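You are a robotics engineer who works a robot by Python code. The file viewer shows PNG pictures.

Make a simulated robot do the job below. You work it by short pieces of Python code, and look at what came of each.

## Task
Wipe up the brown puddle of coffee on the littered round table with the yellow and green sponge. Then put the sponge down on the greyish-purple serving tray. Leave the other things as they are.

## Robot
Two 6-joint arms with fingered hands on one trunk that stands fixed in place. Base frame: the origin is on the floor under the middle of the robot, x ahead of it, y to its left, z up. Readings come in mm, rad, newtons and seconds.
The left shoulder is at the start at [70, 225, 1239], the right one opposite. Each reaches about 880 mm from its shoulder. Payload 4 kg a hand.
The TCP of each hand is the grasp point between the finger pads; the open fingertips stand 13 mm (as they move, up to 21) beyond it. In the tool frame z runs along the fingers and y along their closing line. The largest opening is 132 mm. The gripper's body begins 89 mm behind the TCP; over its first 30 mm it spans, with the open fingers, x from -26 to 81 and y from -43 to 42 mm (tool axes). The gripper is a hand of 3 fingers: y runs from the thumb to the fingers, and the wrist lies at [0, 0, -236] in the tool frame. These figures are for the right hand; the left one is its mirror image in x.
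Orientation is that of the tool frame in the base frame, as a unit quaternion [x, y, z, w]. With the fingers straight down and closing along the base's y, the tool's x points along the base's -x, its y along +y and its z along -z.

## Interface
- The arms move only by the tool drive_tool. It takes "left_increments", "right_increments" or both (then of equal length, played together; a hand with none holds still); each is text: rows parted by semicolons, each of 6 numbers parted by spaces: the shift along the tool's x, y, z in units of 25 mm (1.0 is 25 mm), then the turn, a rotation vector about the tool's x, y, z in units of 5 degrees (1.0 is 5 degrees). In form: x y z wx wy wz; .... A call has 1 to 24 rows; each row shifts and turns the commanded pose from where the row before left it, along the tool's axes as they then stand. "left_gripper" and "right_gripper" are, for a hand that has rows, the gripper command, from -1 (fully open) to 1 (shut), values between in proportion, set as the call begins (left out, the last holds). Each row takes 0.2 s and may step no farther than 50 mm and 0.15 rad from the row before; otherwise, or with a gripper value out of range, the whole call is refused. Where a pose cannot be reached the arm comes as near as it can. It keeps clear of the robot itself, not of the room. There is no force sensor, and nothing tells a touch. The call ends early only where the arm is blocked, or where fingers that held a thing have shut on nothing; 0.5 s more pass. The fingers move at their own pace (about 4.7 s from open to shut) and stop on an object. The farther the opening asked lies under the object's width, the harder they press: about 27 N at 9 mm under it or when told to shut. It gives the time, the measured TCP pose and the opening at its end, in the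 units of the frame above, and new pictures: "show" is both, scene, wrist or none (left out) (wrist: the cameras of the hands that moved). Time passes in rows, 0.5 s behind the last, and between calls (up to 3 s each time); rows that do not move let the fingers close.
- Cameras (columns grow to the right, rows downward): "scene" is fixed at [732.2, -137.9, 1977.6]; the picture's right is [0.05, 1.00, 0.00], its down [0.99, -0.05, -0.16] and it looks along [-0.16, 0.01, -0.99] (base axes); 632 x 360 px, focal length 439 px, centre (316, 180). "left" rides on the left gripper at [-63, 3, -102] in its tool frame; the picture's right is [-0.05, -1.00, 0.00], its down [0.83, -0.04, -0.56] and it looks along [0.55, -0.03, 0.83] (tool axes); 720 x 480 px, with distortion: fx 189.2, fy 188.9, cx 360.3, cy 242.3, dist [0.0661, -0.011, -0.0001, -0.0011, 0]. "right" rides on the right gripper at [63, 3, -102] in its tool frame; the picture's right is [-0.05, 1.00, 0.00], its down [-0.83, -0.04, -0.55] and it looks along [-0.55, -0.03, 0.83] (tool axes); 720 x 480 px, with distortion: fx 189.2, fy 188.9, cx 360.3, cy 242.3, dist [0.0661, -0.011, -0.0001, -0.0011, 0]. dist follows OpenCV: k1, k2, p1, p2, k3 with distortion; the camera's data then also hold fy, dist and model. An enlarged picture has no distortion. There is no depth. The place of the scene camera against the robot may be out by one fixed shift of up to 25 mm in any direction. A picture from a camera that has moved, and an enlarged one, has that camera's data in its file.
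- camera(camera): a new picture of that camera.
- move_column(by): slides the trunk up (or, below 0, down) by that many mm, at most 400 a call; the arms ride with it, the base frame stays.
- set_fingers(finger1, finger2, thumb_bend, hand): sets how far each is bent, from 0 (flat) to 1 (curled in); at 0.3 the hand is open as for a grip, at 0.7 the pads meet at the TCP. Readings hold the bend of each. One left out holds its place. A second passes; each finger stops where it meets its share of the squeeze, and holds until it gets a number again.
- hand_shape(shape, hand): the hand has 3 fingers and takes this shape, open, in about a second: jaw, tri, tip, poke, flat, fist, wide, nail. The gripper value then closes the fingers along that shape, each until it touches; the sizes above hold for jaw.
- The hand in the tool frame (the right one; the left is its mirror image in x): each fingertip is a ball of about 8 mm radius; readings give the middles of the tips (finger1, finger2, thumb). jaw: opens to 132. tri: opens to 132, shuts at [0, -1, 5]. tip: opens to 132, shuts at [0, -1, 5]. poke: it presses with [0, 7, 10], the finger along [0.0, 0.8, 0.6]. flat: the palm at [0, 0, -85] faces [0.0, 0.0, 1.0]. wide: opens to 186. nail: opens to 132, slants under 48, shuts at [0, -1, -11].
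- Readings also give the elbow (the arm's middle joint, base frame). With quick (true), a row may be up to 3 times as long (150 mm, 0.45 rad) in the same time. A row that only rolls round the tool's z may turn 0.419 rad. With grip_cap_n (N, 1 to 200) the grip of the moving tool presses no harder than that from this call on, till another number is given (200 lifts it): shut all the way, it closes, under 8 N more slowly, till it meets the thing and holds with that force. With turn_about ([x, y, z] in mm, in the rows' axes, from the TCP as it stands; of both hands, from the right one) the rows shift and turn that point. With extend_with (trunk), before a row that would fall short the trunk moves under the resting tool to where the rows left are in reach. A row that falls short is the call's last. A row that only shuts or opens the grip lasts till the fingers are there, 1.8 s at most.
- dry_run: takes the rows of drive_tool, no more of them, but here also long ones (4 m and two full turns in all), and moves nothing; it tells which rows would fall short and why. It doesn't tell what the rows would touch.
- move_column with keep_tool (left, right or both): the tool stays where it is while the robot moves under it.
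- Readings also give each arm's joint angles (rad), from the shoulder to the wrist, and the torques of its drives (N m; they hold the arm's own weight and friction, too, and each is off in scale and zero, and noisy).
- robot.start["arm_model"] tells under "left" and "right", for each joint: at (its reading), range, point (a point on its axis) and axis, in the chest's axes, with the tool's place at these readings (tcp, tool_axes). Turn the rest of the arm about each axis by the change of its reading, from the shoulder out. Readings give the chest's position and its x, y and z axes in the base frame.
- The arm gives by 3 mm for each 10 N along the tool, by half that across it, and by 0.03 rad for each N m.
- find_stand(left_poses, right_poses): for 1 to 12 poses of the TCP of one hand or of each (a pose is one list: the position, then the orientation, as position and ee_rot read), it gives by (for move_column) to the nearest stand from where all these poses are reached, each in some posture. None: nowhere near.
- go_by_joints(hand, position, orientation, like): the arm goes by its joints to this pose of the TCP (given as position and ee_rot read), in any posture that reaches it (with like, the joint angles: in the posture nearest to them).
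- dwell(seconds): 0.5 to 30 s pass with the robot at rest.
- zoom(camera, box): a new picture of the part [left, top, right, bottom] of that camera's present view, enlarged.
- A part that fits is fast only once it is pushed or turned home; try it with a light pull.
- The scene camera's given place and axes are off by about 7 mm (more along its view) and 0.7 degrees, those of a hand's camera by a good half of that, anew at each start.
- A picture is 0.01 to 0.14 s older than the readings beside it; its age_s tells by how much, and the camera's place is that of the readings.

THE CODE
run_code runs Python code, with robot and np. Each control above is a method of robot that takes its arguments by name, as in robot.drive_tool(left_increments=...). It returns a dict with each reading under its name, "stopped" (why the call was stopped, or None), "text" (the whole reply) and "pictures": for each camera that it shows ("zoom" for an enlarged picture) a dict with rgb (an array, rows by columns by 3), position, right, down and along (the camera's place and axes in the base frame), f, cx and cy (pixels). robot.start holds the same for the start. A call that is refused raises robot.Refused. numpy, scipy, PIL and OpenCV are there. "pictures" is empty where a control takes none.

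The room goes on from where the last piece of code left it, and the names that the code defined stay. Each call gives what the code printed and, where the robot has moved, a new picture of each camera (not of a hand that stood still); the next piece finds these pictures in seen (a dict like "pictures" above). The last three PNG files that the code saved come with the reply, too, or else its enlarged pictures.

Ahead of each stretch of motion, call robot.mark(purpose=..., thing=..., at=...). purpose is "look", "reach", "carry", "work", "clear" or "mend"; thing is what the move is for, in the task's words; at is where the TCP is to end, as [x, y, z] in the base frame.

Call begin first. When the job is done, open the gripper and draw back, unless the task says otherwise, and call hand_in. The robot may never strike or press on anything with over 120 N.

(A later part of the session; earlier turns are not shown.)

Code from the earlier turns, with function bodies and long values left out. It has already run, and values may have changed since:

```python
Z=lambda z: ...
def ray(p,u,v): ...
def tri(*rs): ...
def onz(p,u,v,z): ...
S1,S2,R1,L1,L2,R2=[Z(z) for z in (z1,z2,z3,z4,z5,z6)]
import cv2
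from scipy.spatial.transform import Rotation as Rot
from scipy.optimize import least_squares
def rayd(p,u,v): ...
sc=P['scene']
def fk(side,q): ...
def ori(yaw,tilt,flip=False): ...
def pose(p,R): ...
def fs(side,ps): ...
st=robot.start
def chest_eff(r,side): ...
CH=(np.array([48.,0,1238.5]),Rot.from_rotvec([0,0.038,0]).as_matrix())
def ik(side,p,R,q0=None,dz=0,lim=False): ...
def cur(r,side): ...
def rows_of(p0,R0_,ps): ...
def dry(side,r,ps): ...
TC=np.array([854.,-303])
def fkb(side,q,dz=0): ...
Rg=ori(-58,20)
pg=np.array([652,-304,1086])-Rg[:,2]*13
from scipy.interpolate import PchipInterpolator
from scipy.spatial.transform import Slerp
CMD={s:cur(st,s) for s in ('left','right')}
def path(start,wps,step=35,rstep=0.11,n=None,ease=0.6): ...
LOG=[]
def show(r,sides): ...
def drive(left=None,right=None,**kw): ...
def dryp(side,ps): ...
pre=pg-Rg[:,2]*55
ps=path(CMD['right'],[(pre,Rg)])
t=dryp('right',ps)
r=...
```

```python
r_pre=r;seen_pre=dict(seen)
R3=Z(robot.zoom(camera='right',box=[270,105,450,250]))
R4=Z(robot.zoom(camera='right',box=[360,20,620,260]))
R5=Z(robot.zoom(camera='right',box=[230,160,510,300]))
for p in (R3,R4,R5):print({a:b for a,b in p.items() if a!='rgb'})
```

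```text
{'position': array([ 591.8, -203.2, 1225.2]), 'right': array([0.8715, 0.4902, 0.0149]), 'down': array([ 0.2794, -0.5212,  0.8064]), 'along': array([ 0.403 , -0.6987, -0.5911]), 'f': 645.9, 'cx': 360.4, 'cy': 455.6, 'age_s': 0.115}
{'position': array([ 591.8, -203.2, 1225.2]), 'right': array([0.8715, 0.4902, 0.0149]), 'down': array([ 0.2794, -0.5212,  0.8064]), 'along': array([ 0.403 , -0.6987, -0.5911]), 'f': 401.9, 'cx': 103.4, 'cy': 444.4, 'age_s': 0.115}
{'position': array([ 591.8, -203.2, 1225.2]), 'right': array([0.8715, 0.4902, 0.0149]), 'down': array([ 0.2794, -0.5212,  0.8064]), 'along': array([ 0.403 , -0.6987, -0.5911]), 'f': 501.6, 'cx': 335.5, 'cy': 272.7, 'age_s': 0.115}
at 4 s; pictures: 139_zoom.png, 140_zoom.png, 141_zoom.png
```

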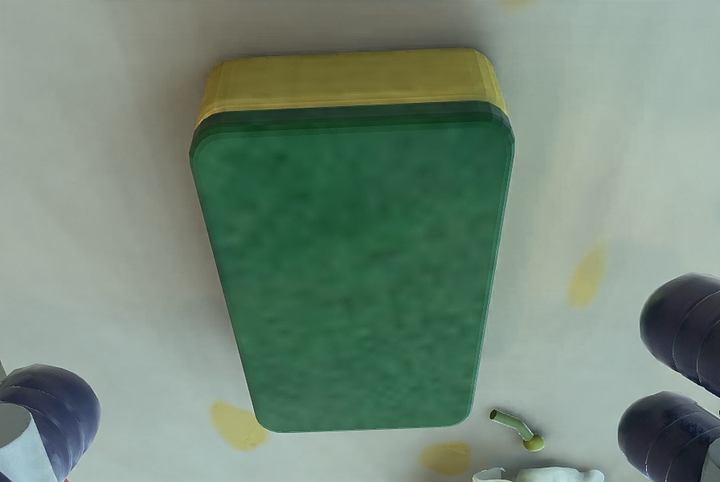

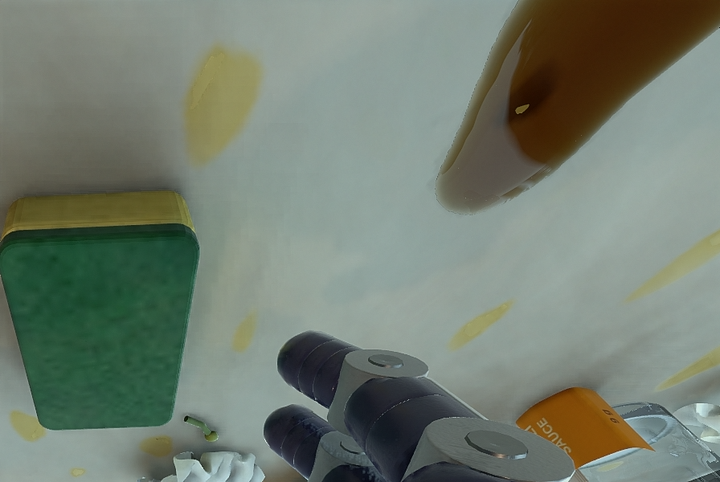

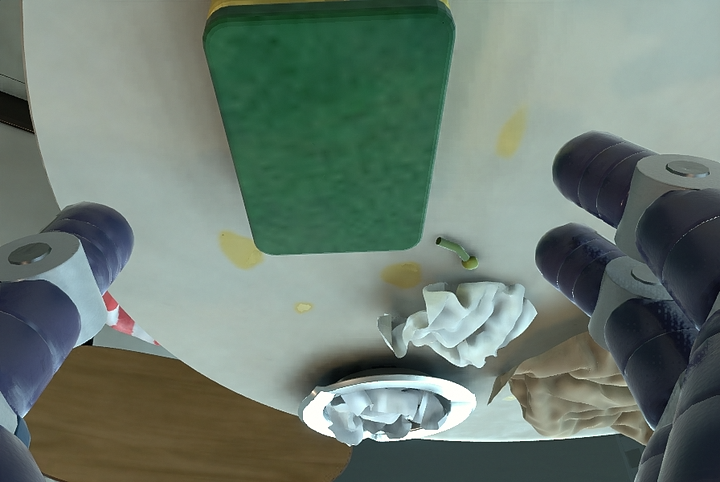

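```python
obs={ # name: [(cam,pic,u,v,sigma)]
'A':[('s',S1,350,128,2),('r',R1,426,178,2),('l',L1,259,281,3),('r',R4,220,104,4)],
'B':[('s',S1,269,236,1.5),('r',R1,310,294,1.5),('l',L1,540,48,3),('r',R3,588,276,3)],
'C':[('s',S1,98,148,1.5),('r',R1,105,201,1.5),('r',R5,240,251,2.5)],
'D':[('s',S1,51,225,1),('r',R1,56,283,1),('r',R5,304,308,1)],
'E':[('s',S1,130,266,2),('r',R1,151,324,2),('r',R5,403,276,2)],
'F':[('r',R1,387,413,1.5),('r',R4,480,326,3)],
'dot':[('s',S1,423,243,1.5),('r',R1,487,300,2),('r',R4,531,92,5)],
'stem':[('s',S1,169,299,1),('r',R1,195,354,1),('r',R3,533,442,1.5)],
'stem2':[('s',S1,176,262,1),('r',R1,203,320,1),('r',R3,494,414,1.5)],
'nap1':[('s',S2,299,80,1),('r',R2,382,217,1.5),('l',L2,303,302,1.5)],
'nap2':[('s',S2,285,66,1),('r',R2,367,189,1.5),('l',L2,331,340,1.5)],
'nap3':[('s',S2,198,82,1.5),('r',R2,217,220,2),('l',L2,496,323,2)],
'nap4':[('s',S2,308,176,1),('l',L2,289,46,1.5)],
}
known=[]
p,R=cur(r_pre,'right')
for tip,uv in zip(r_pre['right_fingertips'],[(590,168),(568,256),(97,236)]):known.append(('r',R5,*uv,6,p+R@np.array(tip)))
def corr(pic,c):
    A=np.array([pic['right'],pic['down'],pic['along']]).T
    B=A@Rot.from_rotvec(c[3:]).as_matrix();q=dict(pic)
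    q.update(position=pic['position']+A@c[:3],right=B[:,0],down=B[:,1],along=B[:,2]);return q
def proj(pic,X):
    d=np.array(X)-pic['position'];z=d@pic['along']
    return np.stack([pic['cx']+pic['f']*(d@pic['right'])/z,pic['cy']+pic['f']*(d@pic['down'])/z],-1)
def ba():
    names=list(obs)
    X0=np.array([tri(*[ray(o[1],o[2],o[3]) for o in obs[n]])[0] for n in names])
    def f(x):
        C={'s':x[:6],'r':x[6:12],'l':x[12:18]};X=x[18:].reshape(-1,3);res=[]
        for n,Xi in zip(names,X):
            for c,pic,u,v,s in obs[n]:res+=list((proj(corr(pic,C[c]),Xi)-[u,v])/s)
        for c,pic,u,v,s,Xi in known:res+=list((proj(corr(pic,C[c]),Xi)-[u,v])/s)
        res+=list(C['s'][:3]/12)+list(C['s'][3:]/0.009)
        for c in 'rl':res+=list(C[c][:3]/2.7)+list(C[c][3:]/0.005)
        return np.array(res)
    o=least_squares(f,np.r_[np.zeros(18),X0.ravel()],x_scale='jac')
    sd=np.sqrt(np.diag(np.linalg.inv(o.jac.T@o.jac)))
    C={'s':o.x[:6],'r':o.x[6:12],'l':o.x[12:18]}
    print('chi2',(o.fun**2).sum(),len(o.fun)-len(o.x));print({k:v.round(4) for k,v in C.items()})
    for i,n in enumerate(names):print(n,o.x[18+3*i:21+3*i].round(1),sd[18+3*i:21+3*i].round(1))
    return C
np.set_printoptions(suppress=True)
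C=ba()
```

```text
chi2 16.625860597013247 45
{'s': array([ 6.2472, -9.4318,  1.381 , -0.0023, -0.0028,  0.0008]), 'r': array([-1.2353,  3.8601,  3.5125, -0.0033,  0.0063,  0.0008]), 'l': array([-0.9562,  1.412 ,  3.0639, -0.0025, -0.0043,  0.003 ])}
A [ 645.  -222.3 1072.4] [1.1 1.  2.4]
B [ 715.2 -280.  1072.4] [1.1 1.1 2. ]
C [ 649.5 -395.1 1073.6] [0.9 1.2 1.9]
D [ 700.2 -427.2 1073.8] [0.7 1.3 1.4]
E [ 730.6 -373.5 1075.1] [1.2 1.4 1.9]
F [ 809.2 -223.8 1072.6] [3.3 1.4 3.5]
dot [ 725.5 -174.6 1071.3] [1.5 1.2 2.8]
stem [ 753.6 -347.7 1075.1] [0.9 1.2 1.6]
stem2 [ 729.6 -342.5 1074.2] [0.9 1.1 1.5]
nap1 [640.4 228.5 722. ] [2.5 4.1 8.9]
nap2 [616.9 209.4 715.9] [2.4 3.9 8.9]
nap3 [635.   73.6 727.2] [2.3 2.7 7.9]
nap4 [782.8 229.1 716.1] [ 3.8  4.  11. ]
at 4 s; pictures: none, as the robot has not moved
```

```python
ZT=1072.5
R3c=corr(R3,C['r']);S1c=corr(S1,C['s']);R1c=corr(R1,C['r']);L1c=corr(L1,C['l'])
print('bottom near',onz(R3c,230,58,ZT),onz(R3c,470,47,ZT))
for zt in (1099,1102,1105):
    print(zt,'near',onz(R3c,215,131,zt),onz(R3c,490,120,zt),'far',onz(R3c,275,432,zt),onz(R3c,455,425,zt),'L',onz(R3c,191,165,zt),onz(R3c,255,418,zt),'R',onz(R3c,514,155,zt),onz(R3c,472,410,zt))
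for k,(s,r_,l) in {'a':((262,61),(340,119),(374,421)),'b':((312,137),(394,214),(400,254)),'c':((196,215),(242,301),(725,95)),'d':((145,138),(179,213),(668,292))}.items():
    print(k,tri(ray(S1c,*s),ray(R1c,*r_),ray(L1c,*l)))
print('puddle',[onz(S1c,u,v,ZT) for u,v in [(383,260),(415,293),(488,280),(498,225),(480,204),(440,202),(410,225)]])
print('stain',onz(S1c,526,296,ZT),onz(S1c,519,342,ZT))
scc=corr(sc,C['s'])
E=np.array([onz(scc,u,v,ZT)[:2] for u,v in [(237,170),(300,183),(350,220),(380,275),(386,330),(140,207),(100,262),(87,330)]])
o=least_squares(lambda c:np.linalg.norm(E-c[:2],axis=1)-c[2],[850,-300,300]);print('table',o.x)
```

```text
bottom near [ 602.1 -275.6 1072.5] [ 646.7 -248.2 1072.5]
1099 near [ 602.7 -278.  1099. ] [ 648.9 -249.9 1099. ] far [ 651.5 -360.8 1099. ] [ 700.  -330.7 1099. ] L [ 600.7 -287.1 1099. ] [ 643.3 -357.3 1099. ] R [ 657.8 -253.1 1099. ] [ 700.2 -322.3 1099. ]
1102 near [ 602.5 -276.4 1102. ] [ 647.6 -248.9 1102. ] far [ 650.1 -357.2 1102. ] [ 697.5 -327.8 1102. ] L [ 600.6 -285.3 1102. ] [ 642.1 -353.7 1102. ] R [ 656.2 -252.  1102. ] [ 697.7 -319.6 1102. ]
1105 near [ 602.2 -274.7 1105. ] [ 646.3 -247.9 1105. ] far [ 648.8 -353.6 1105. ] [ 695.  -324.9 1105. ] L [ 600.4 -283.4 1105. ] [ 640.9 -350.2 1105. ] R [ 654.7 -251.  1105. ] [ 695.2 -316.9 1105. ]
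a (array([ 598.9, -277.3, 1100.6]), [1.0, 0.8, 0.7])
b (array([ 651.8, -245.3, 1100.1]), [0.8, 1.1, 1.0])
c (array([ 699.1, -322.7, 1101.9]), [0.4, 0.1, 0.4])
d (array([ 646. , -356. , 1101.6]), [1.0, 1.6, 1.2])
puddle [array([ 735.7, -203. , 1072.5]), array([ 758.8, -182.3, 1072.5]), array([ 752.8, -132.7, 1072.5]), array([ 716.5, -123.9, 1072.5]), array([ 701.7, -135.4, 1072.5]), array([ 698.9, -162.5, 1072.5]), array([ 713.3, -183.7, 1072.5])]
stain [ 764.8 -107.7 1072.5] [ 794.8 -114.1 1072.5]
table [ 848.83852695 -299.56785383  298.49606379]
at 4 s; pictures: none, as the robot has not moved
```

```python
Rg=ori(-58.6,20);ZG=1090.5
pg=np.array([649.4,-302.6,ZG])-Rg[:,2]*5
robot.mark(purpose='reach',thing='yellow and green sponge',at=pg.round(1).tolist())
r=drive(right=path(CMD['right'],[(pg,Rg)],n=5,ease=0.9),right_gripper=-0.25)
r_down=r
if not r['stopped']:
    r=drive(right=[CMD['right']],right_gripper=1,grip_cap_n=18)
```

```text
t 5.4 stopped None chest [24.8, 0.5, 1239.2] [0.9998, 0.0, -0.0192]
right [ 646.6 -301.  1094.5] err [-1.9  0.1 -0.7] [-0.27  0.1   0.33] gap 81.1 tips [[11.9, 48.7, 4.7], [-12.4, 49.4, 5.2], [-0.3, -50.0, 3.9]] 
  q [2.466, 0.019, 0.0, 1.457, -0.419, -0.845, -0.309] tau [19.34, -1.09, 0.42, -4.82, -0.15, 0.18, 0.0]
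t 10.3 stopped None chest [24.6, 0.6, 1239.3] [0.9998, 0.0, -0.019]
right [ 647.2 -300.7 1095.8] err [-1.3  0.4  0.6] [-0.15  0.38 -0.23] gap 28.6 tips [[12.4, 3.2, 2.5], [-11.9, 4.9, 2.0], [0.2, -37.6, 3.0]] 
  q [2.464, 0.017, 0.0, 1.45, -0.415, -0.853, -0.305] tau [18.42, -1.57, 0.06, -4.85, 0.1, 0.03, -0.03]
at 10 s; pictures: scene, right
```

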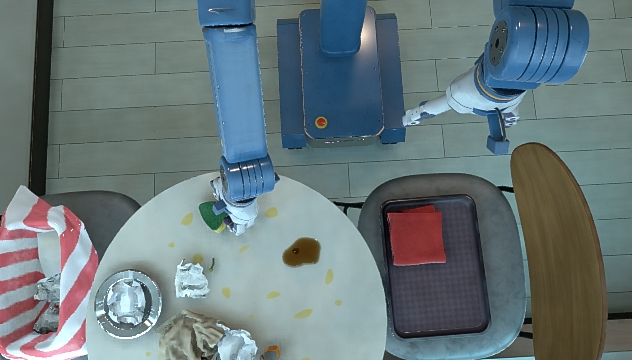

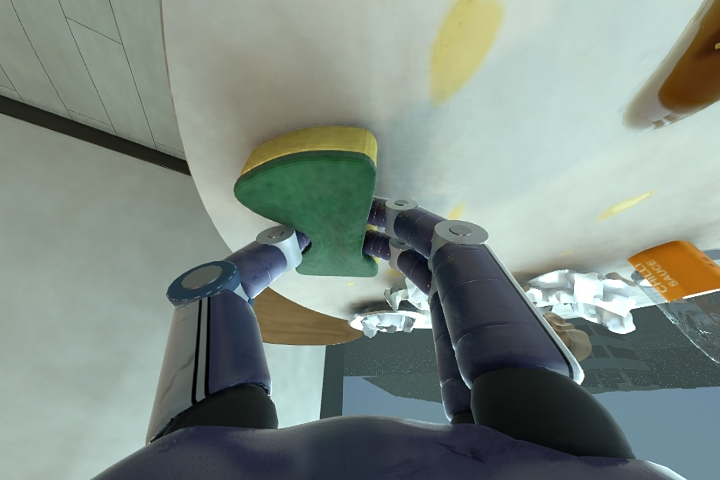

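```python
r_grip=r
a=Z(robot.zoom(camera='right',box=[200,110,460,300]))
b=Z(robot.zoom(camera='scene',box=[180,180,290,250]))
print(r['text'])
```

```text
t: 10.3
left_position: [539.9, 90.1, 1336.5]
left_ee_rot: [-0.004, 1.0, -0.001, -0.001]
left_finger_gap: 131.7
left_shape: jaw
left_bend: [0.3, 0.3, 0.3]
left_fingertips: [[-11.7, 73.6, 4.6], [12.3, 73.9, 4.8], [0.5, -75.3, 4.1]]
left_joint angles: [2.806, -0.279, 0.0, 1.119, 0.264, -1.653, 1.7]
left_joint torques: [8.28, 3.0, 0.61, -7.34, 0.04, -0.02, 0.18]
left_elbow: [201.0, 139.3, 1520.3]
right_position: [647.2, -300.7, 1095.8]
right_ee_rot: [0.483, 0.858, -0.088, 0.149]
right_finger_gap: 28.6
right_shape: jaw
right_bend: [0.72, 0.72, 0.52]
right_fingertips: [[12.4, 3.2, 2.5], [-11.9, 4.9, 2.0], [0.2, -37.6, 3.0]]
right_joint angles: [2.464, 0.017, 0.0, 1.45, -0.415, -0.853, -0.305]
right_joint torques: [18.42, -1.57, 0.06, -4.85, 0.1, 0.03, -0.03]
right_elbow: [297.0, -227.8, 1471.6]
right joints allow a turn about the tool's z of: [3.316, -2.618]
trunk travel left (down, up): [-772.0, 68.0]
chest position: [24.6, 0.6, 1239.3]
chest axes: [[0.9998, 0.0, -0.019], [0.0, 1.0, 0.0], [0.019, 0.0, 0.9998]]
at 10 s; pictures: 145_zoom.png, 146_zoom.png
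```

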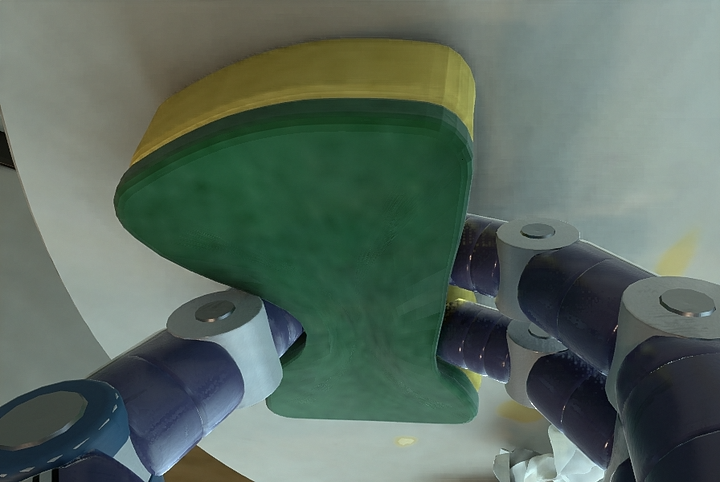

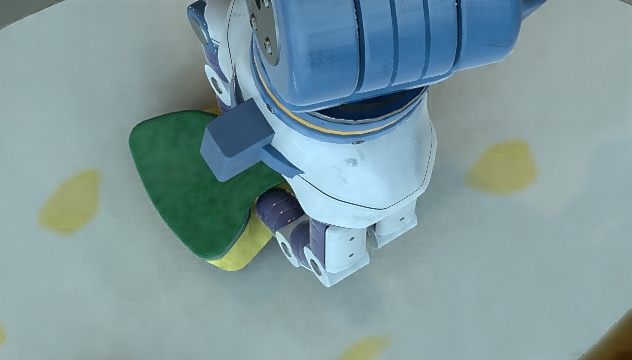

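```python
Rw=ori(0,20)
def wp(x,y,h,yaw=0):
    R=ori(yaw,20);return (np.array([x,y,ZG+h])-R[:,2]*5,R)
tgt=wp(729,-238,10)
ps=[CMD['right']]*3+path(CMD['right'],[wp(655,-298,22,-55),wp(712,-252,24,-12),tgt],step=25,rstep=0.105)
t=dryp('right',ps);print(len(ps),t)
if t.startswith('every'):
    robot.mark(purpose='carry',thing='yellow and green sponge',at=tgt[0].round(1).tolist())
    r=drive(right=ps,right_gripper=0.36)
    r_hover=r
    a=Z(robot.zoom(camera='right',box=[220,90,560,300]))
    b=Z(robot.zoom(camera='scene',box=[220,200,350,300]))
```

```text
17 every row is in reach
right fingertips at the last pose, as now bent (base frame): [[716.0, -235.0, 1098.0], [738.0, -233.0, 1107.0], [727.0, -275.0, 1102.0]]
t 14.5 stopped None chest [24.8, 0.3, 1239.2] [0.9998, 0.0, -0.0192]
right [ 723.9 -239.7 1105.5] err [-3.4 -1.7  0.3] [ 0.02  0.08 -0.11] gap 41.8 tips [[12.6, 27.6, 5.6], [-12.2, 27.4, 6.1], [-0.1, -33.2, 5.2]] 
  q [2.363, 0.031, 0.0, 1.227, -0.017, -0.766, -1.588] tau [20.44, -1.56, 0.0, -5.13, 0.09, 0.48, 0.02]
at 14 s; pictures: scene, right, 149_zoom.png, 150_zoom.png
```

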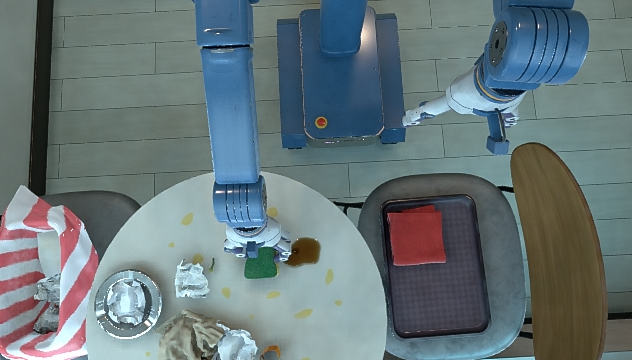

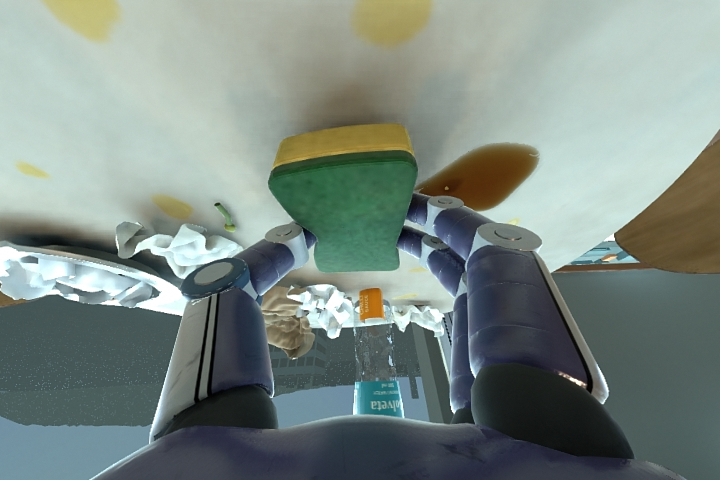

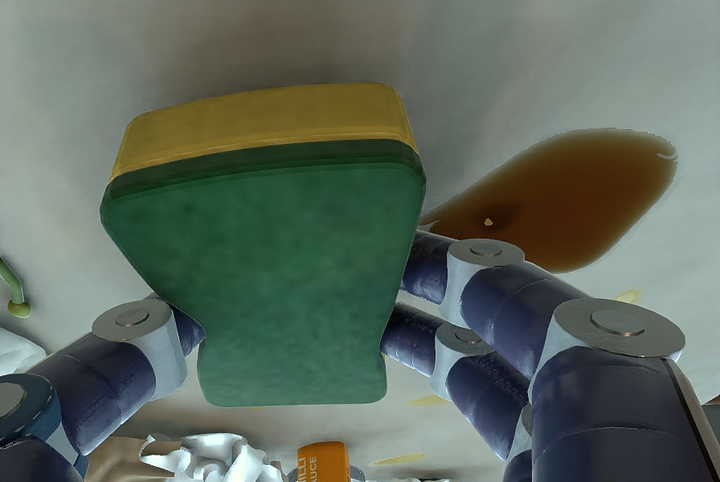

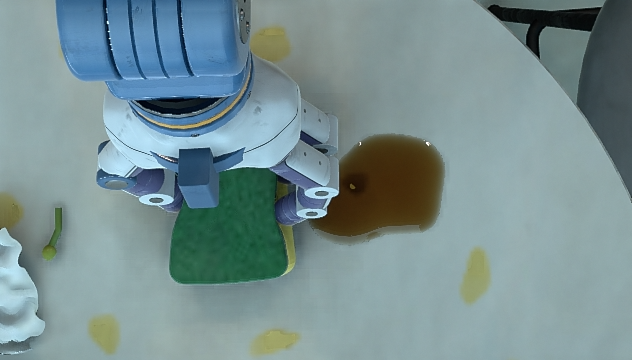

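```python
ac=corr(a,C['r']);bc=corr(b,C['s'])
print('far corners',tri(ray(ac,207,403),ray(bc,172,280)),tri(ray(ac,383,400),ray(bc,285,273)))
print('near bottom',onz(ac,140,114,ZT+10),onz(ac,260,88,ZT+10),onz(ac,385,83,ZT+10))
print('near top',onz(ac,115,205,1112),onz(ac,260,175,1112),onz(ac,400,167,1112))
print('puddle',[onz(ac,u,v,ZT) for u,v in [(600,128),(676,155),(570,271)]])
```

```text
far corners (array([ 771.3, -275.2, 1109.6]), [1.3, 1.3]) (array([ 771. , -212.8, 1111.4]), [0.1, 0.1])
near bottom [ 681.2 -275.  1082.5] [ 677.1 -246.8 1082.5] [ 677.5 -219.2 1082.5]
near top [ 684.4 -275.  1112. ] [ 679.6 -246.1 1112. ] [ 679.4 -220.4 1112. ]
puddle [array([ 695.7, -158.5, 1072.5]), array([ 704.8, -132.5, 1072.5]), array([ 749.6, -141. , 1072.5])]
at 14 s; pictures: none, as the robot has not moved
```

```python
H=-2.5
ps=[wp(730,-237,4),wp(730,-235,-1),wp(730,-231,H)]+[wp(730,y,H) for y in np.linspace(-231,-132,22)[1:]]
t=dryp('right',ps);print(len(ps),t)
if t.startswith('every'):
    robot.mark(purpose='work',thing='brown puddle of coffee',at=ps[-1][0].round(1).tolist())
    r=drive(right=ps)
    a=Z(robot.zoom(camera='right',box=[130,90,560,300]))
    b=Z(robot.zoom(camera='scene',box=[240,200,370,300]))
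```

```text
24 every row is in reach
right fingertips at the last pose, as now bent (base frame): [[718.0, -104.0, 1083.0], [741.0, -104.0, 1091.0], [729.0, -165.0, 1088.0]]
t 19.7 stopped None chest [24.5, 0.6, 1239.3] [0.9998, 0.0, -0.0189]
right [ 726.3 -131.5 1094.6] err [-2.   0.5  1.9] [-0.09 -0.15 -0.13] gap 42.2 tips [[12.6, 27.6, 5.6], [-12.2, 27.4, 6.1], [-0.1, -33.2, 5.2]] 
  q [2.325, -0.199, 0.0, 1.18, 0.103, -0.773, -1.457] tau [19.02, 1.42, 0.06, -4.94, 0.51, 0.32, -0.03]
at 20 s; pictures: scene, right, 154_zoom.png, 155_zoom.png
```

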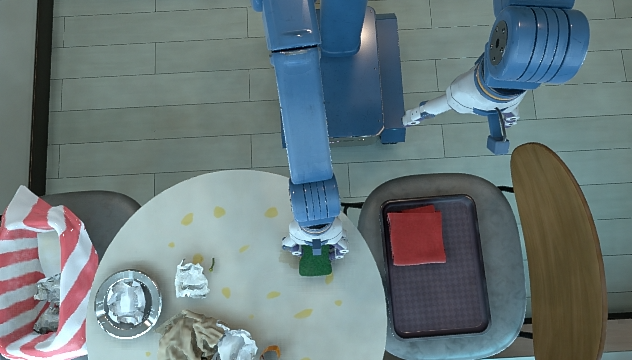

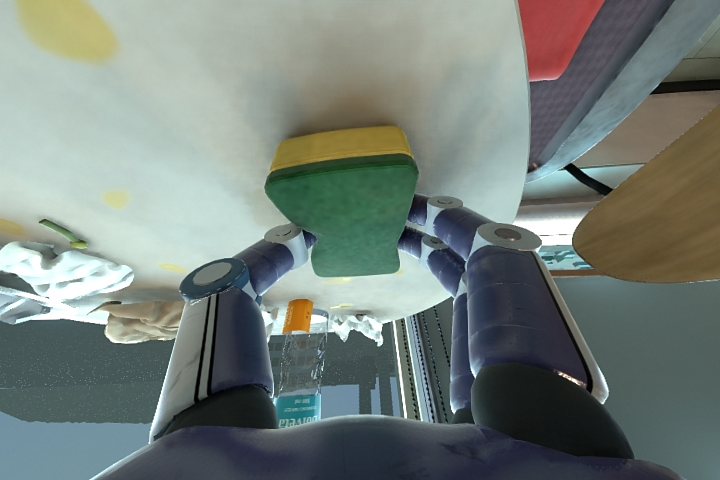

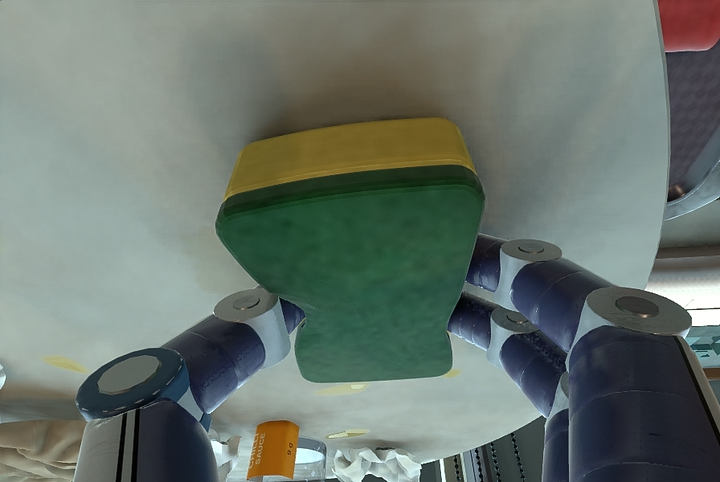

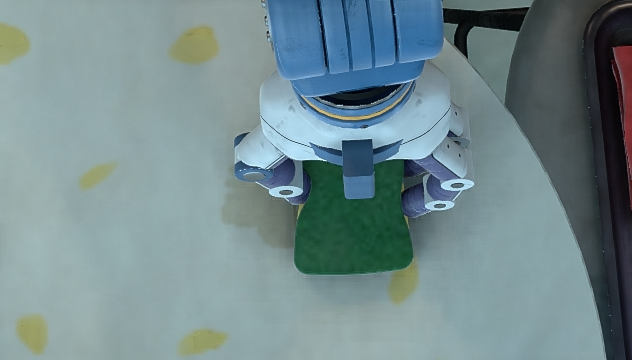

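```python
H=-3.5
ps=[wp(730,y,H) for y in (-125,-117,-110,-108)]+[wp(730,y,H) for y in np.linspace(-108,-240,21)[1:]]
robot.mark(purpose='work',thing='brown puddle of coffee',at=ps[-1][0].round(1).tolist())
r=drive(right=ps)
a=Z(robot.zoom(camera='right',box=[360,70,620,260]))
b=Z(robot.zoom(camera='scene',box=[240,215,360,285]))
```

```text
t 24.9 stopped None chest [24.4, 0.7, 1239.2] [0.9998, 0.0, -0.0189]
right [ 725.8 -241.  1093.8] err [-2.5 -1.   2.1] [ 0.23 -0.04  0.04] gap 42.3 tips [[12.6, 27.6, 5.6], [-11.9, 28.0, 6.7], [0.2, -32.2, 3.9]] 
  q [2.34, 0.035, 0.0, 1.229, -0.017, -0.742, -1.59] tau [18.52, -0.25, 0.28, -4.97, -0.19, 0.19, 0.01]
at 25 s; pictures: scene, right, 158_zoom.png, 159_zoom.png
```

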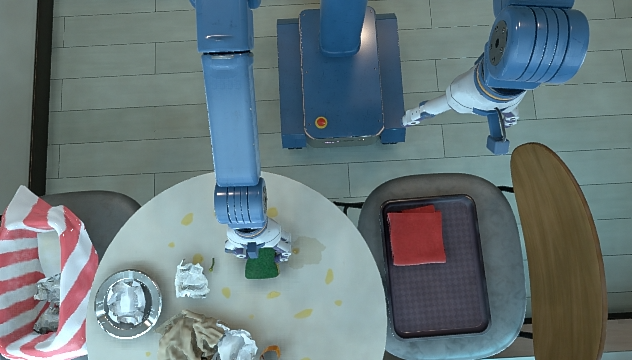

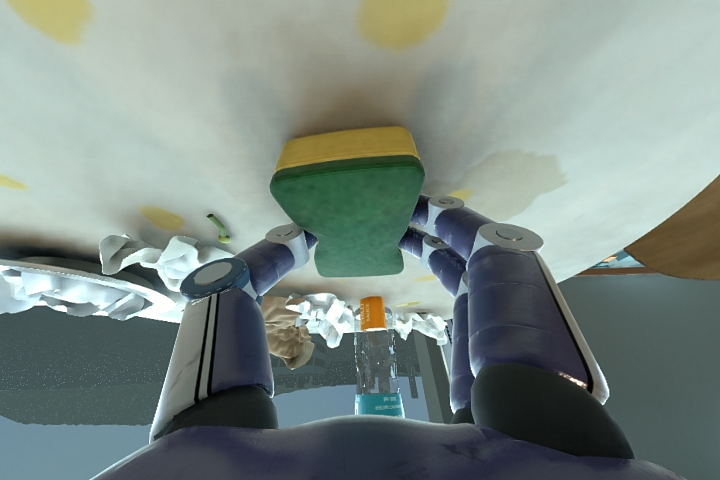

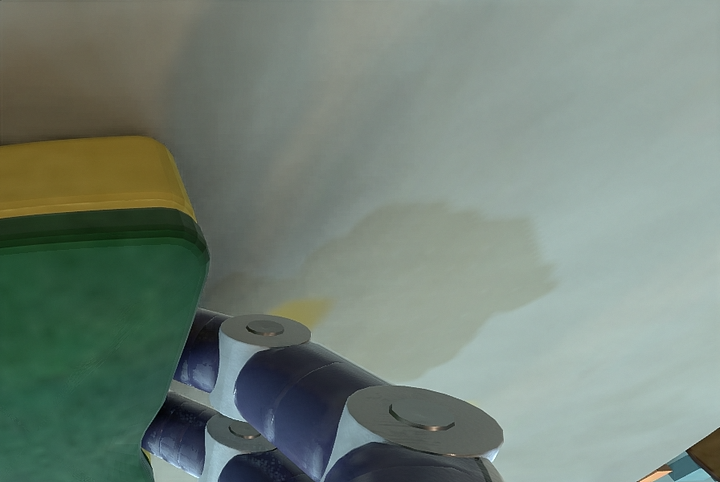

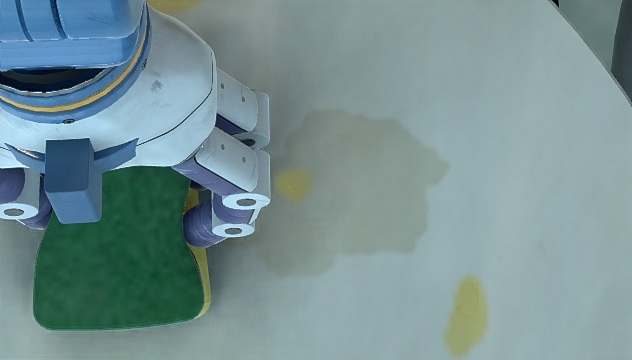

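```python
from PIL import Image
def topview(pic,c,z=ZT,x0=650,x1=820,y0=-290,y1=-50,s=3):
    q=corr(pic,C[c]);xs=np.arange(x0,x1,1/s);ys=np.arange(y0,y1,1/s)
    X,Y=np.meshgrid(xs,ys,indexing='ij');uv=proj(q,np.stack([X,Y,np.full_like(X,z)],-1)).astype(np.float32)
    return cv2.remap(pic['rgb'].astype(np.float32),uv[...,0],uv[...,1],cv2.INTER_LINEAR)
FILM=[]
def film(n=3):
    T=np.mean([topview(Z(robot.zoom(camera='scene',box=[235,210,365,295])),'s') for _ in range(n)],0)
    FILM.append(T);g=cv2.GaussianBlur(T,(0,0),2.5);ratio=g[...,2]/(g[...,0]+1e-3)
    at=lambda x,y:T[(x-650)*3-9:(x-650)*3+9,(y+290)*3-9:(y+290)*3+9].mean((0,1))
    for x,y in [(705,-160),(720,-150),(740,-150),(740,-135),(757,-178),(735,-195),(740,-112),(685,-150),(770,-150)]:
        v=at(x,y);print((x,y),v.round(1),round(float(v[2]/v[0]),3))
    e=np.clip((ratio-0.9)/0.3*255,0,255)
    Image.fromarray(np.hstack([T,np.dstack([e]*3)]).astype(np.uint8)).save('film.png')
film()
```

```text
(705, -160) [124.1 138.4 131.8] 1.062
(720, -150) [132.2 148.2 142. ] 1.074
(740, -150) [137.1 154.1 146.6] 1.07
(740, -135) [136.  154.6 148. ] 1.089
(757, -178) [124.7 141.1 135.9] 1.09
(735, -195) [116.2 140.9 166.5] 1.433
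(740, -112) [149.  174.3 177.3] 1.19
(685, -150) [128.9 146.7 146.9] 1.139
(770, -150) [145.1 170.2 173.3] 1.194
at 25 s; pictures: film.png
```

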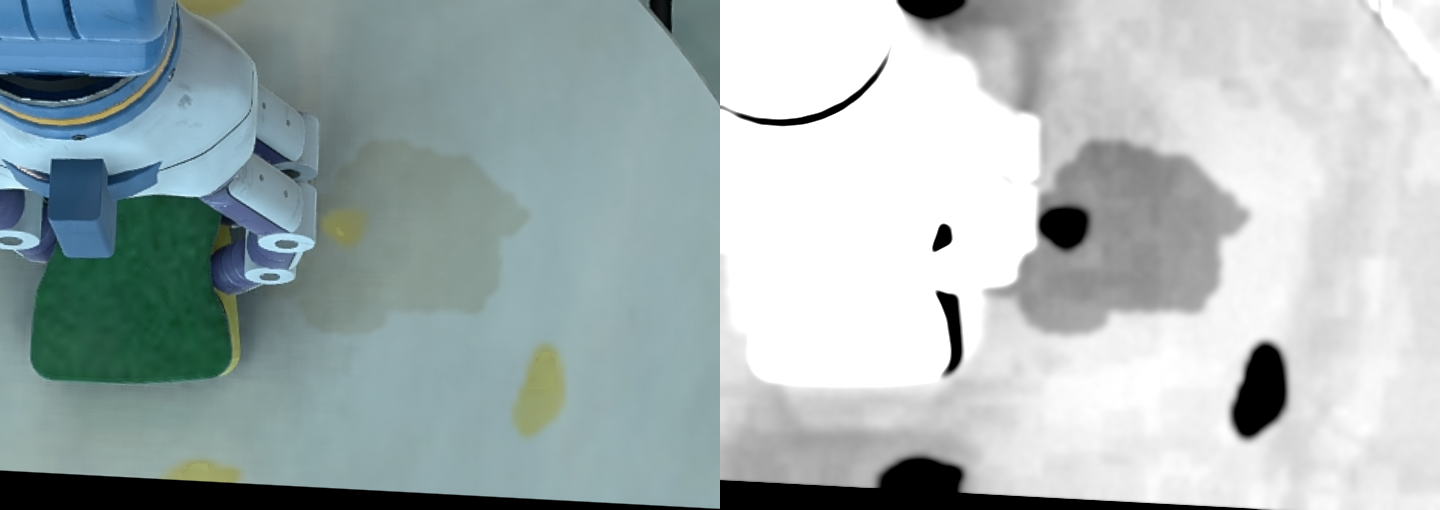

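```python
H=-5.5
u=np.arange(1,25)/24
ys=-240+(135)*(1-np.cos(2*np.pi*u))/2
ys=ys-6*u
ps=[wp(732,y,H) for y in ys]
robot.mark(purpose='work',thing='brown puddle of coffee',at=ps[-1][0].round(1).tolist())
r=drive(right=ps)
film()
```

```text
t 30.0 stopped None chest [22.4, 0.2, 1238.6] [0.9998, 0.0, -0.0186]
right [ 728.6 -244.6 1091.4] err [-1.7  1.4  1.7] [ 0.23 -0.15  0.04] gap 40.4 tips [[12.6, 27.6, 5.6], [-11.9, 28.0, 6.7], [-0.3, -32.3, 5.1]] 
  q [2.332, 0.044, 0.0, 1.222, -0.023, -0.74, -1.595] tau [17.88, -0.09, 0.09, -4.42, -0.36, -0.02, 0.06]
(705, -160) [128.9 145.  140.7] 1.091
(720, -150) [135.8 153.5 149.8] 1.103
(740, -150) [139.6 158.4 153.4] 1.099
(740, -135) [138.8 158.7 155.1] 1.118
(757, -178) [128.2 146.6 143.6] 1.12
(735, -195) [136.4 166.6 181.1] 1.328
(740, -112) [149.  174.2 177.3] 1.19
(685, -150) [130.2 148.5 148.8] 1.143
(770, -150) [145.  170.3 173.4] 1.196
at 30 s; pictures: scene, right, film.png
```

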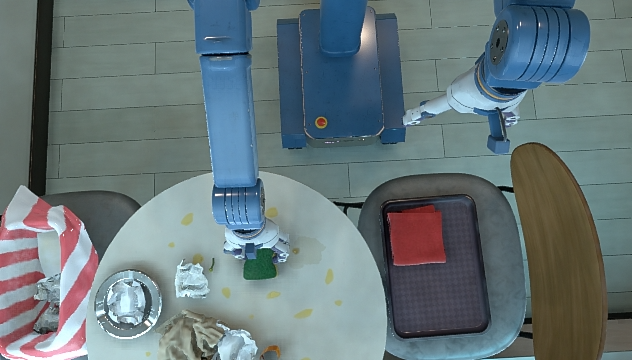

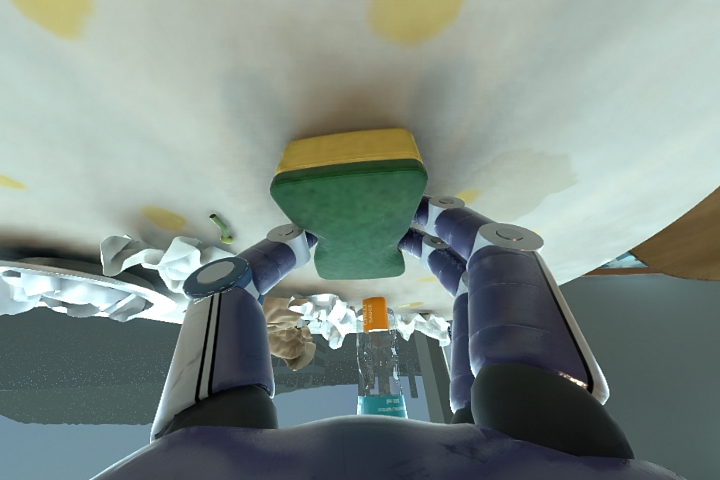

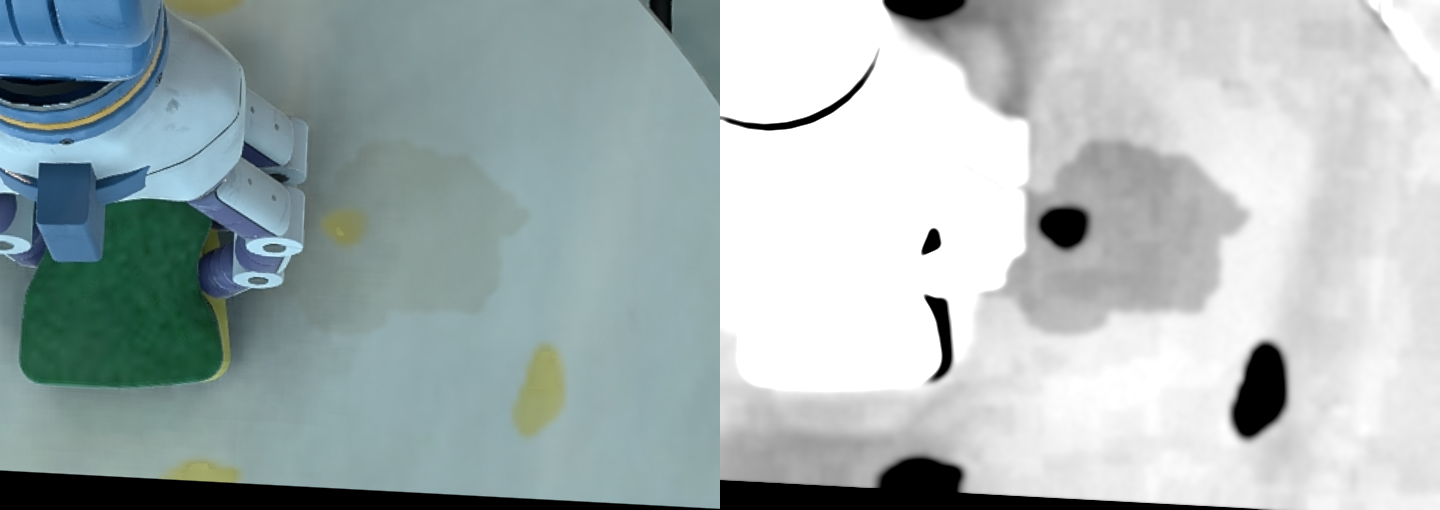

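```python
r=robot.dwell(seconds=4)
print(r['t'])
film()
```

```text
34.0
(705, -160) [130.5 147.8 144.6] 1.108
(720, -150) [138.  156.4 154.3] 1.118
(740, -150) [141.7 161.5 157.9] 1.114
(740, -135) [140.4 161.8 159.8] 1.138
(757, -178) [130.2 149.6 148.1] 1.137
(735, -195) [135.9 166.  179.8] 1.322
(740, -112) [148.9 174.2 177.4] 1.191
(685, -150) [130.9 149.3 149.8] 1.145
(770, -150) [145.2 170.3 173.4] 1.194
at 34 s; pictures: scene, film.png
```

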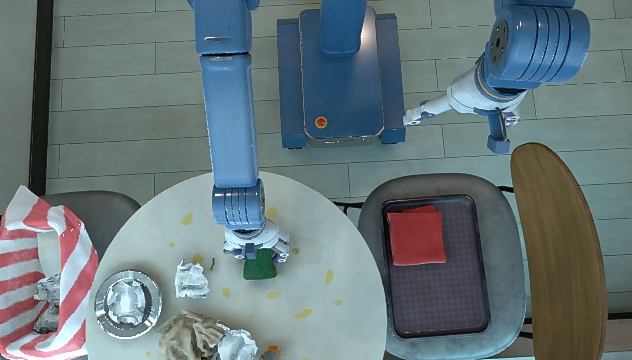

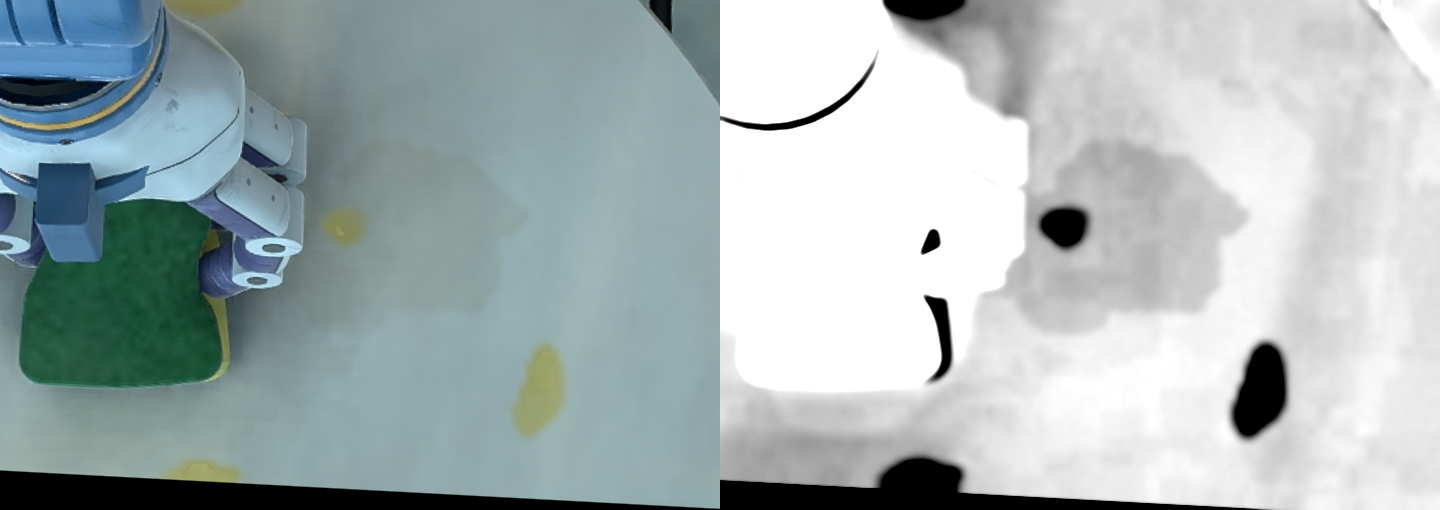

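```python
end=wp(751,-84,-0.5,24)
ps=path(CMD['right'],[wp(732,-150,-4,0),end],step=13,rstep=0.07)
t=dryp('right',ps);print(len(ps),t)
RL=ori(-66,42);pl=np.array([749,-88,ZT+19.5])-RL[:,2]*5
prel=pl-RL[:,2]*55+[0,0,22]
psl=path(CMD['left'],[([660,70,1240.],ori(-35,24)),(prel,RL)],step=30,rstep=0.105)
tl=dryp('left',psl+[(pl,RL),(pl+[0,12,35],RL)]);print(len(psl),tl)
if t.startswith('every') and tl.startswith('every'):
    robot.mark(purpose='work',thing='brown puddle of coffee',at=end[0].round(1).tolist())
    r=drive(right=ps)
    film()
```

```text
18 every row is in reach
right fingertips at the last pose, as now bent (base frame): [[729.0, -63.0, 1085.0], [749.0, -53.0, 1093.0], [763.0, -113.0, 1090.0]]
17 every row is in reach
left fingertips at the last pose, as now bent (base frame): [[819.0, -53.0, 1136.0], [812.0, -37.0, 1120.0], [679.0, -105.0, 1128.0]]
t 38.2 stopped None chest [23.3, -0.5, 1238.4] [0.9998, 0.0, -0.0192]
right [ 749.5  -84.4 1097.1] err [0.1 0.3 2.4] [0.12 0.35 0.19] gap 40.3 tips [[12.6, 27.6, 5.6], [-11.5, 28.4, 5.6], [0.4, -33.4, 5.2]] 
  q [2.199, -0.202, 0.0, 0.934, 0.25, -0.913, -1.927] tau [22.29, 2.79, 0.25, -5.39, 0.42, 0.51, -0.03]
(705, -160) [133.8 153.7 154.1] 1.152
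(720, -150) [131.  146.6 143.4] 1.095
(740, -150) [129.4 146.2 140.3] 1.084
(740, -135) [180.2 222.4 244.4] 1.357
(757, -178) [155.5 176.4 174.3] 1.121
(735, -195) [142.1 163.1 163.1] 1.148
(740, -112) [181.4 225.5 248.4] 1.37
(685, -150) [ 95.2 142.7 182.7] 1.92
(770, -150) [132.6 158.5 164.7] 1.241
at 38 s; pictures: scene, right, film.png
```

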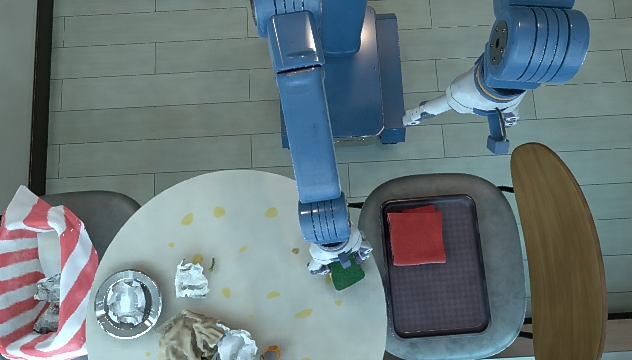

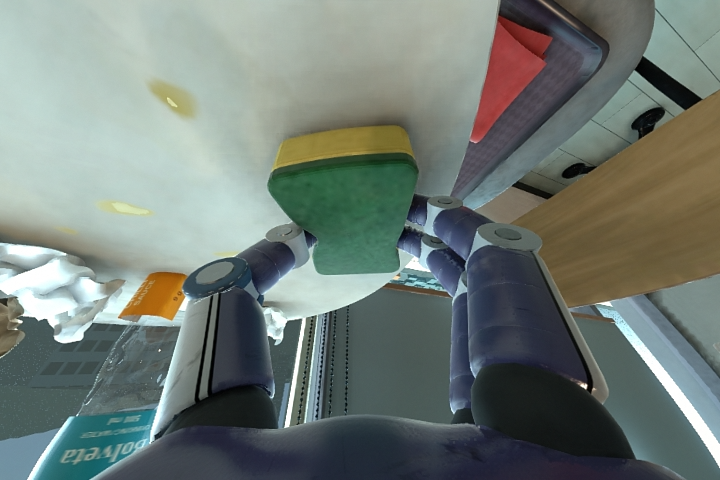

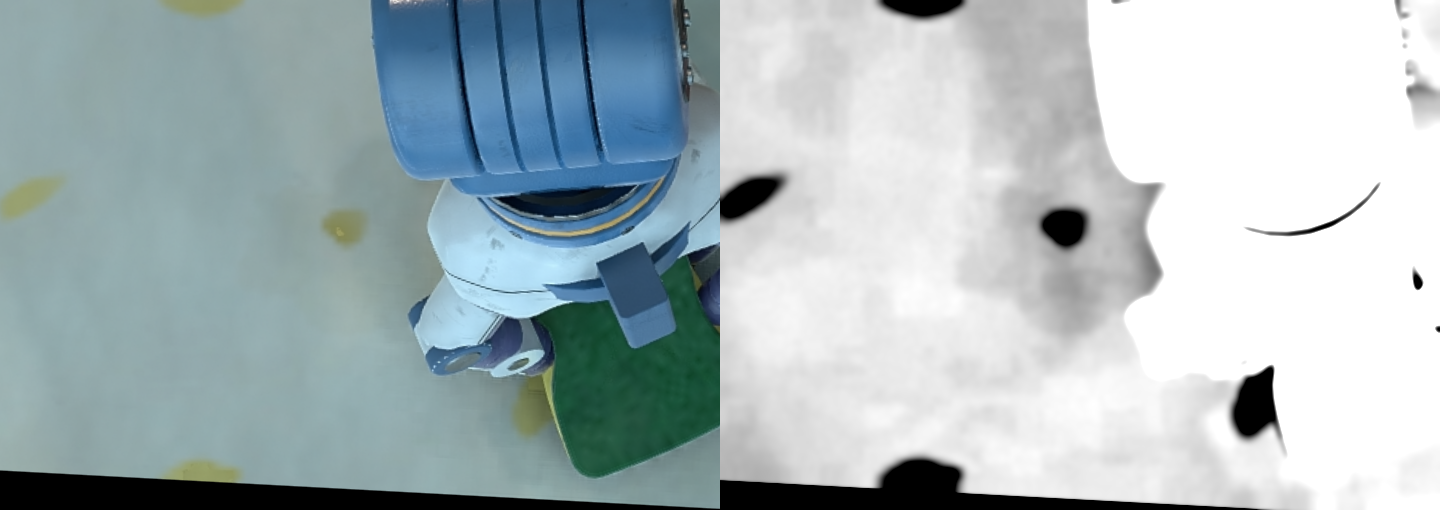

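```python
p0,R0_=CMD['right']
park=(np.array([455,-330,1275.]),ori(10,10))
ps=path(CMD['right'],[(p0+[-10,-4,50],R0_),([660,-160,1215],ori(20,17)),park],step=36)
t=dryp('right',ps);print(len(ps),t)
if t.startswith('every'):
    robot.mark(purpose='clear',thing='yellow and green sponge',at=park[0].tolist())
    r=drive(right=[CMD['right']],right_gripper=-0.35)
    if r['right_finger_gap']>75:
        r=drive(right=ps)
        film(1)
        b=Z(robot.zoom(camera='scene',box=[265,220,405,310]))
        Image.fromarray(b['rgb']).save('b.png')
```

```text
17 right hand would fall short: row 14, 15, 16, 17 (row 14: joint 1 at its end (1 is at the shoulder); short by 30.0 mm and 0.017 rad; no clear posture reaches the last pose from here; it does with the tool turned by [-0.052, 0.262, 0.0] rad about the base axes; with extend_with the robot looks for a place from which the rows are in reach)
right fingertips at the last pose, as now bent (base frame): [[438.0, -304.0, 1267.0], [462.0, -300.0, 1271.0], [460.0, -362.0, 1270.0]]
at 38 s; pictures: scene
```

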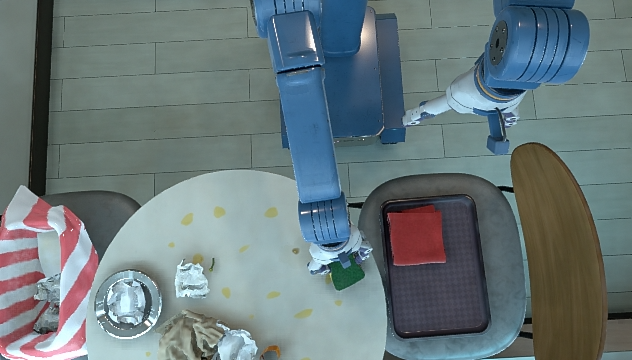

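```python
park=(np.array([535,-300,1375.]),ori(12,0))
ps=path(CMD['right'],[(p0+[-10,-4,50],R0_),([680,-140,1225],ori(20,15)),park],step=38)
t=dryp('right',ps);print(len(ps),t)
if t.startswith('every'):
    robot.mark(purpose='clear',thing='yellow and green sponge',at=park[0].tolist())
    r=drive(right=[CMD['right']],right_gripper=-0.35)
    if r['right_finger_gap']>72:
        r=drive(right=ps)
        film(1)
        b=Z(robot.zoom(camera='scene',box=[265,220,405,310]))
        Image.fromarray(b['rgb']).save('b.png')
```

```text
15 every row is in reach
right fingertips at the last pose, as now bent (base frame): [[516.0, -274.0, 1369.0], [540.0, -269.0, 1369.0], [540.0, -331.0, 1370.0]]
t 39.5 stopped None chest [23.3, -0.6, 1238.4] [0.9998, 0.0, -0.0192]
right [ 748.9  -85.  1095.2] err [-0.5 -0.3  0.5] [0.14 0.24 0.19] gap 89.1 tips [[12.4, 52.5, 4.9], [-12.3, 52.1, 4.5], [0.3, -54.2, 3.9]] 
  q [2.201, -0.201, 0.0, 0.939, 0.251, -0.909, -1.929] tau [22.18, 2.05, 0.19, -5.85, 0.27, 0.35, -0.02]
t 43.0 stopped None chest [23.3, -0.4, 1238.4] [0.9998, 0.0, -0.0193]
right [ 534.1 -300.7 1376.9] err [-0.9 -0.7  1.9] [ 0.   -0.    0.05] gap 89.3 tips [[12.1, 51.5, 5.2], [-12.3, 52.1, 4.5], [0.3, -54.2, 3.9]] 
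  q [2.822, 0.15, 0.0, 1.052, -0.145, -1.745, -1.857] tau [13.37, -3.97, 0.04, -5.55, 0.09, -0.17, 0.06]
(705, -160) [144.5 165.  164.7] 1.14
(720, -150) [138.5 158.  156.4] 1.129
(740, -150) [136.7 156.4 150.4] 1.1
(740, -135) [115.8 136.4 130.7] 1.129
(757, -178) [148.6 172.  172.3] 1.159
(735, -195) [145.6 167.4 167.3] 1.149
(740, -112) [26.5 78.8 52.3] 1.972
(685, -150) [141.2 161.1 161.5] 1.143
(770, -150) [144.3 168.6 167. ] 1.157
at 43 s; pictures: scene, right, film.png, b.png
```

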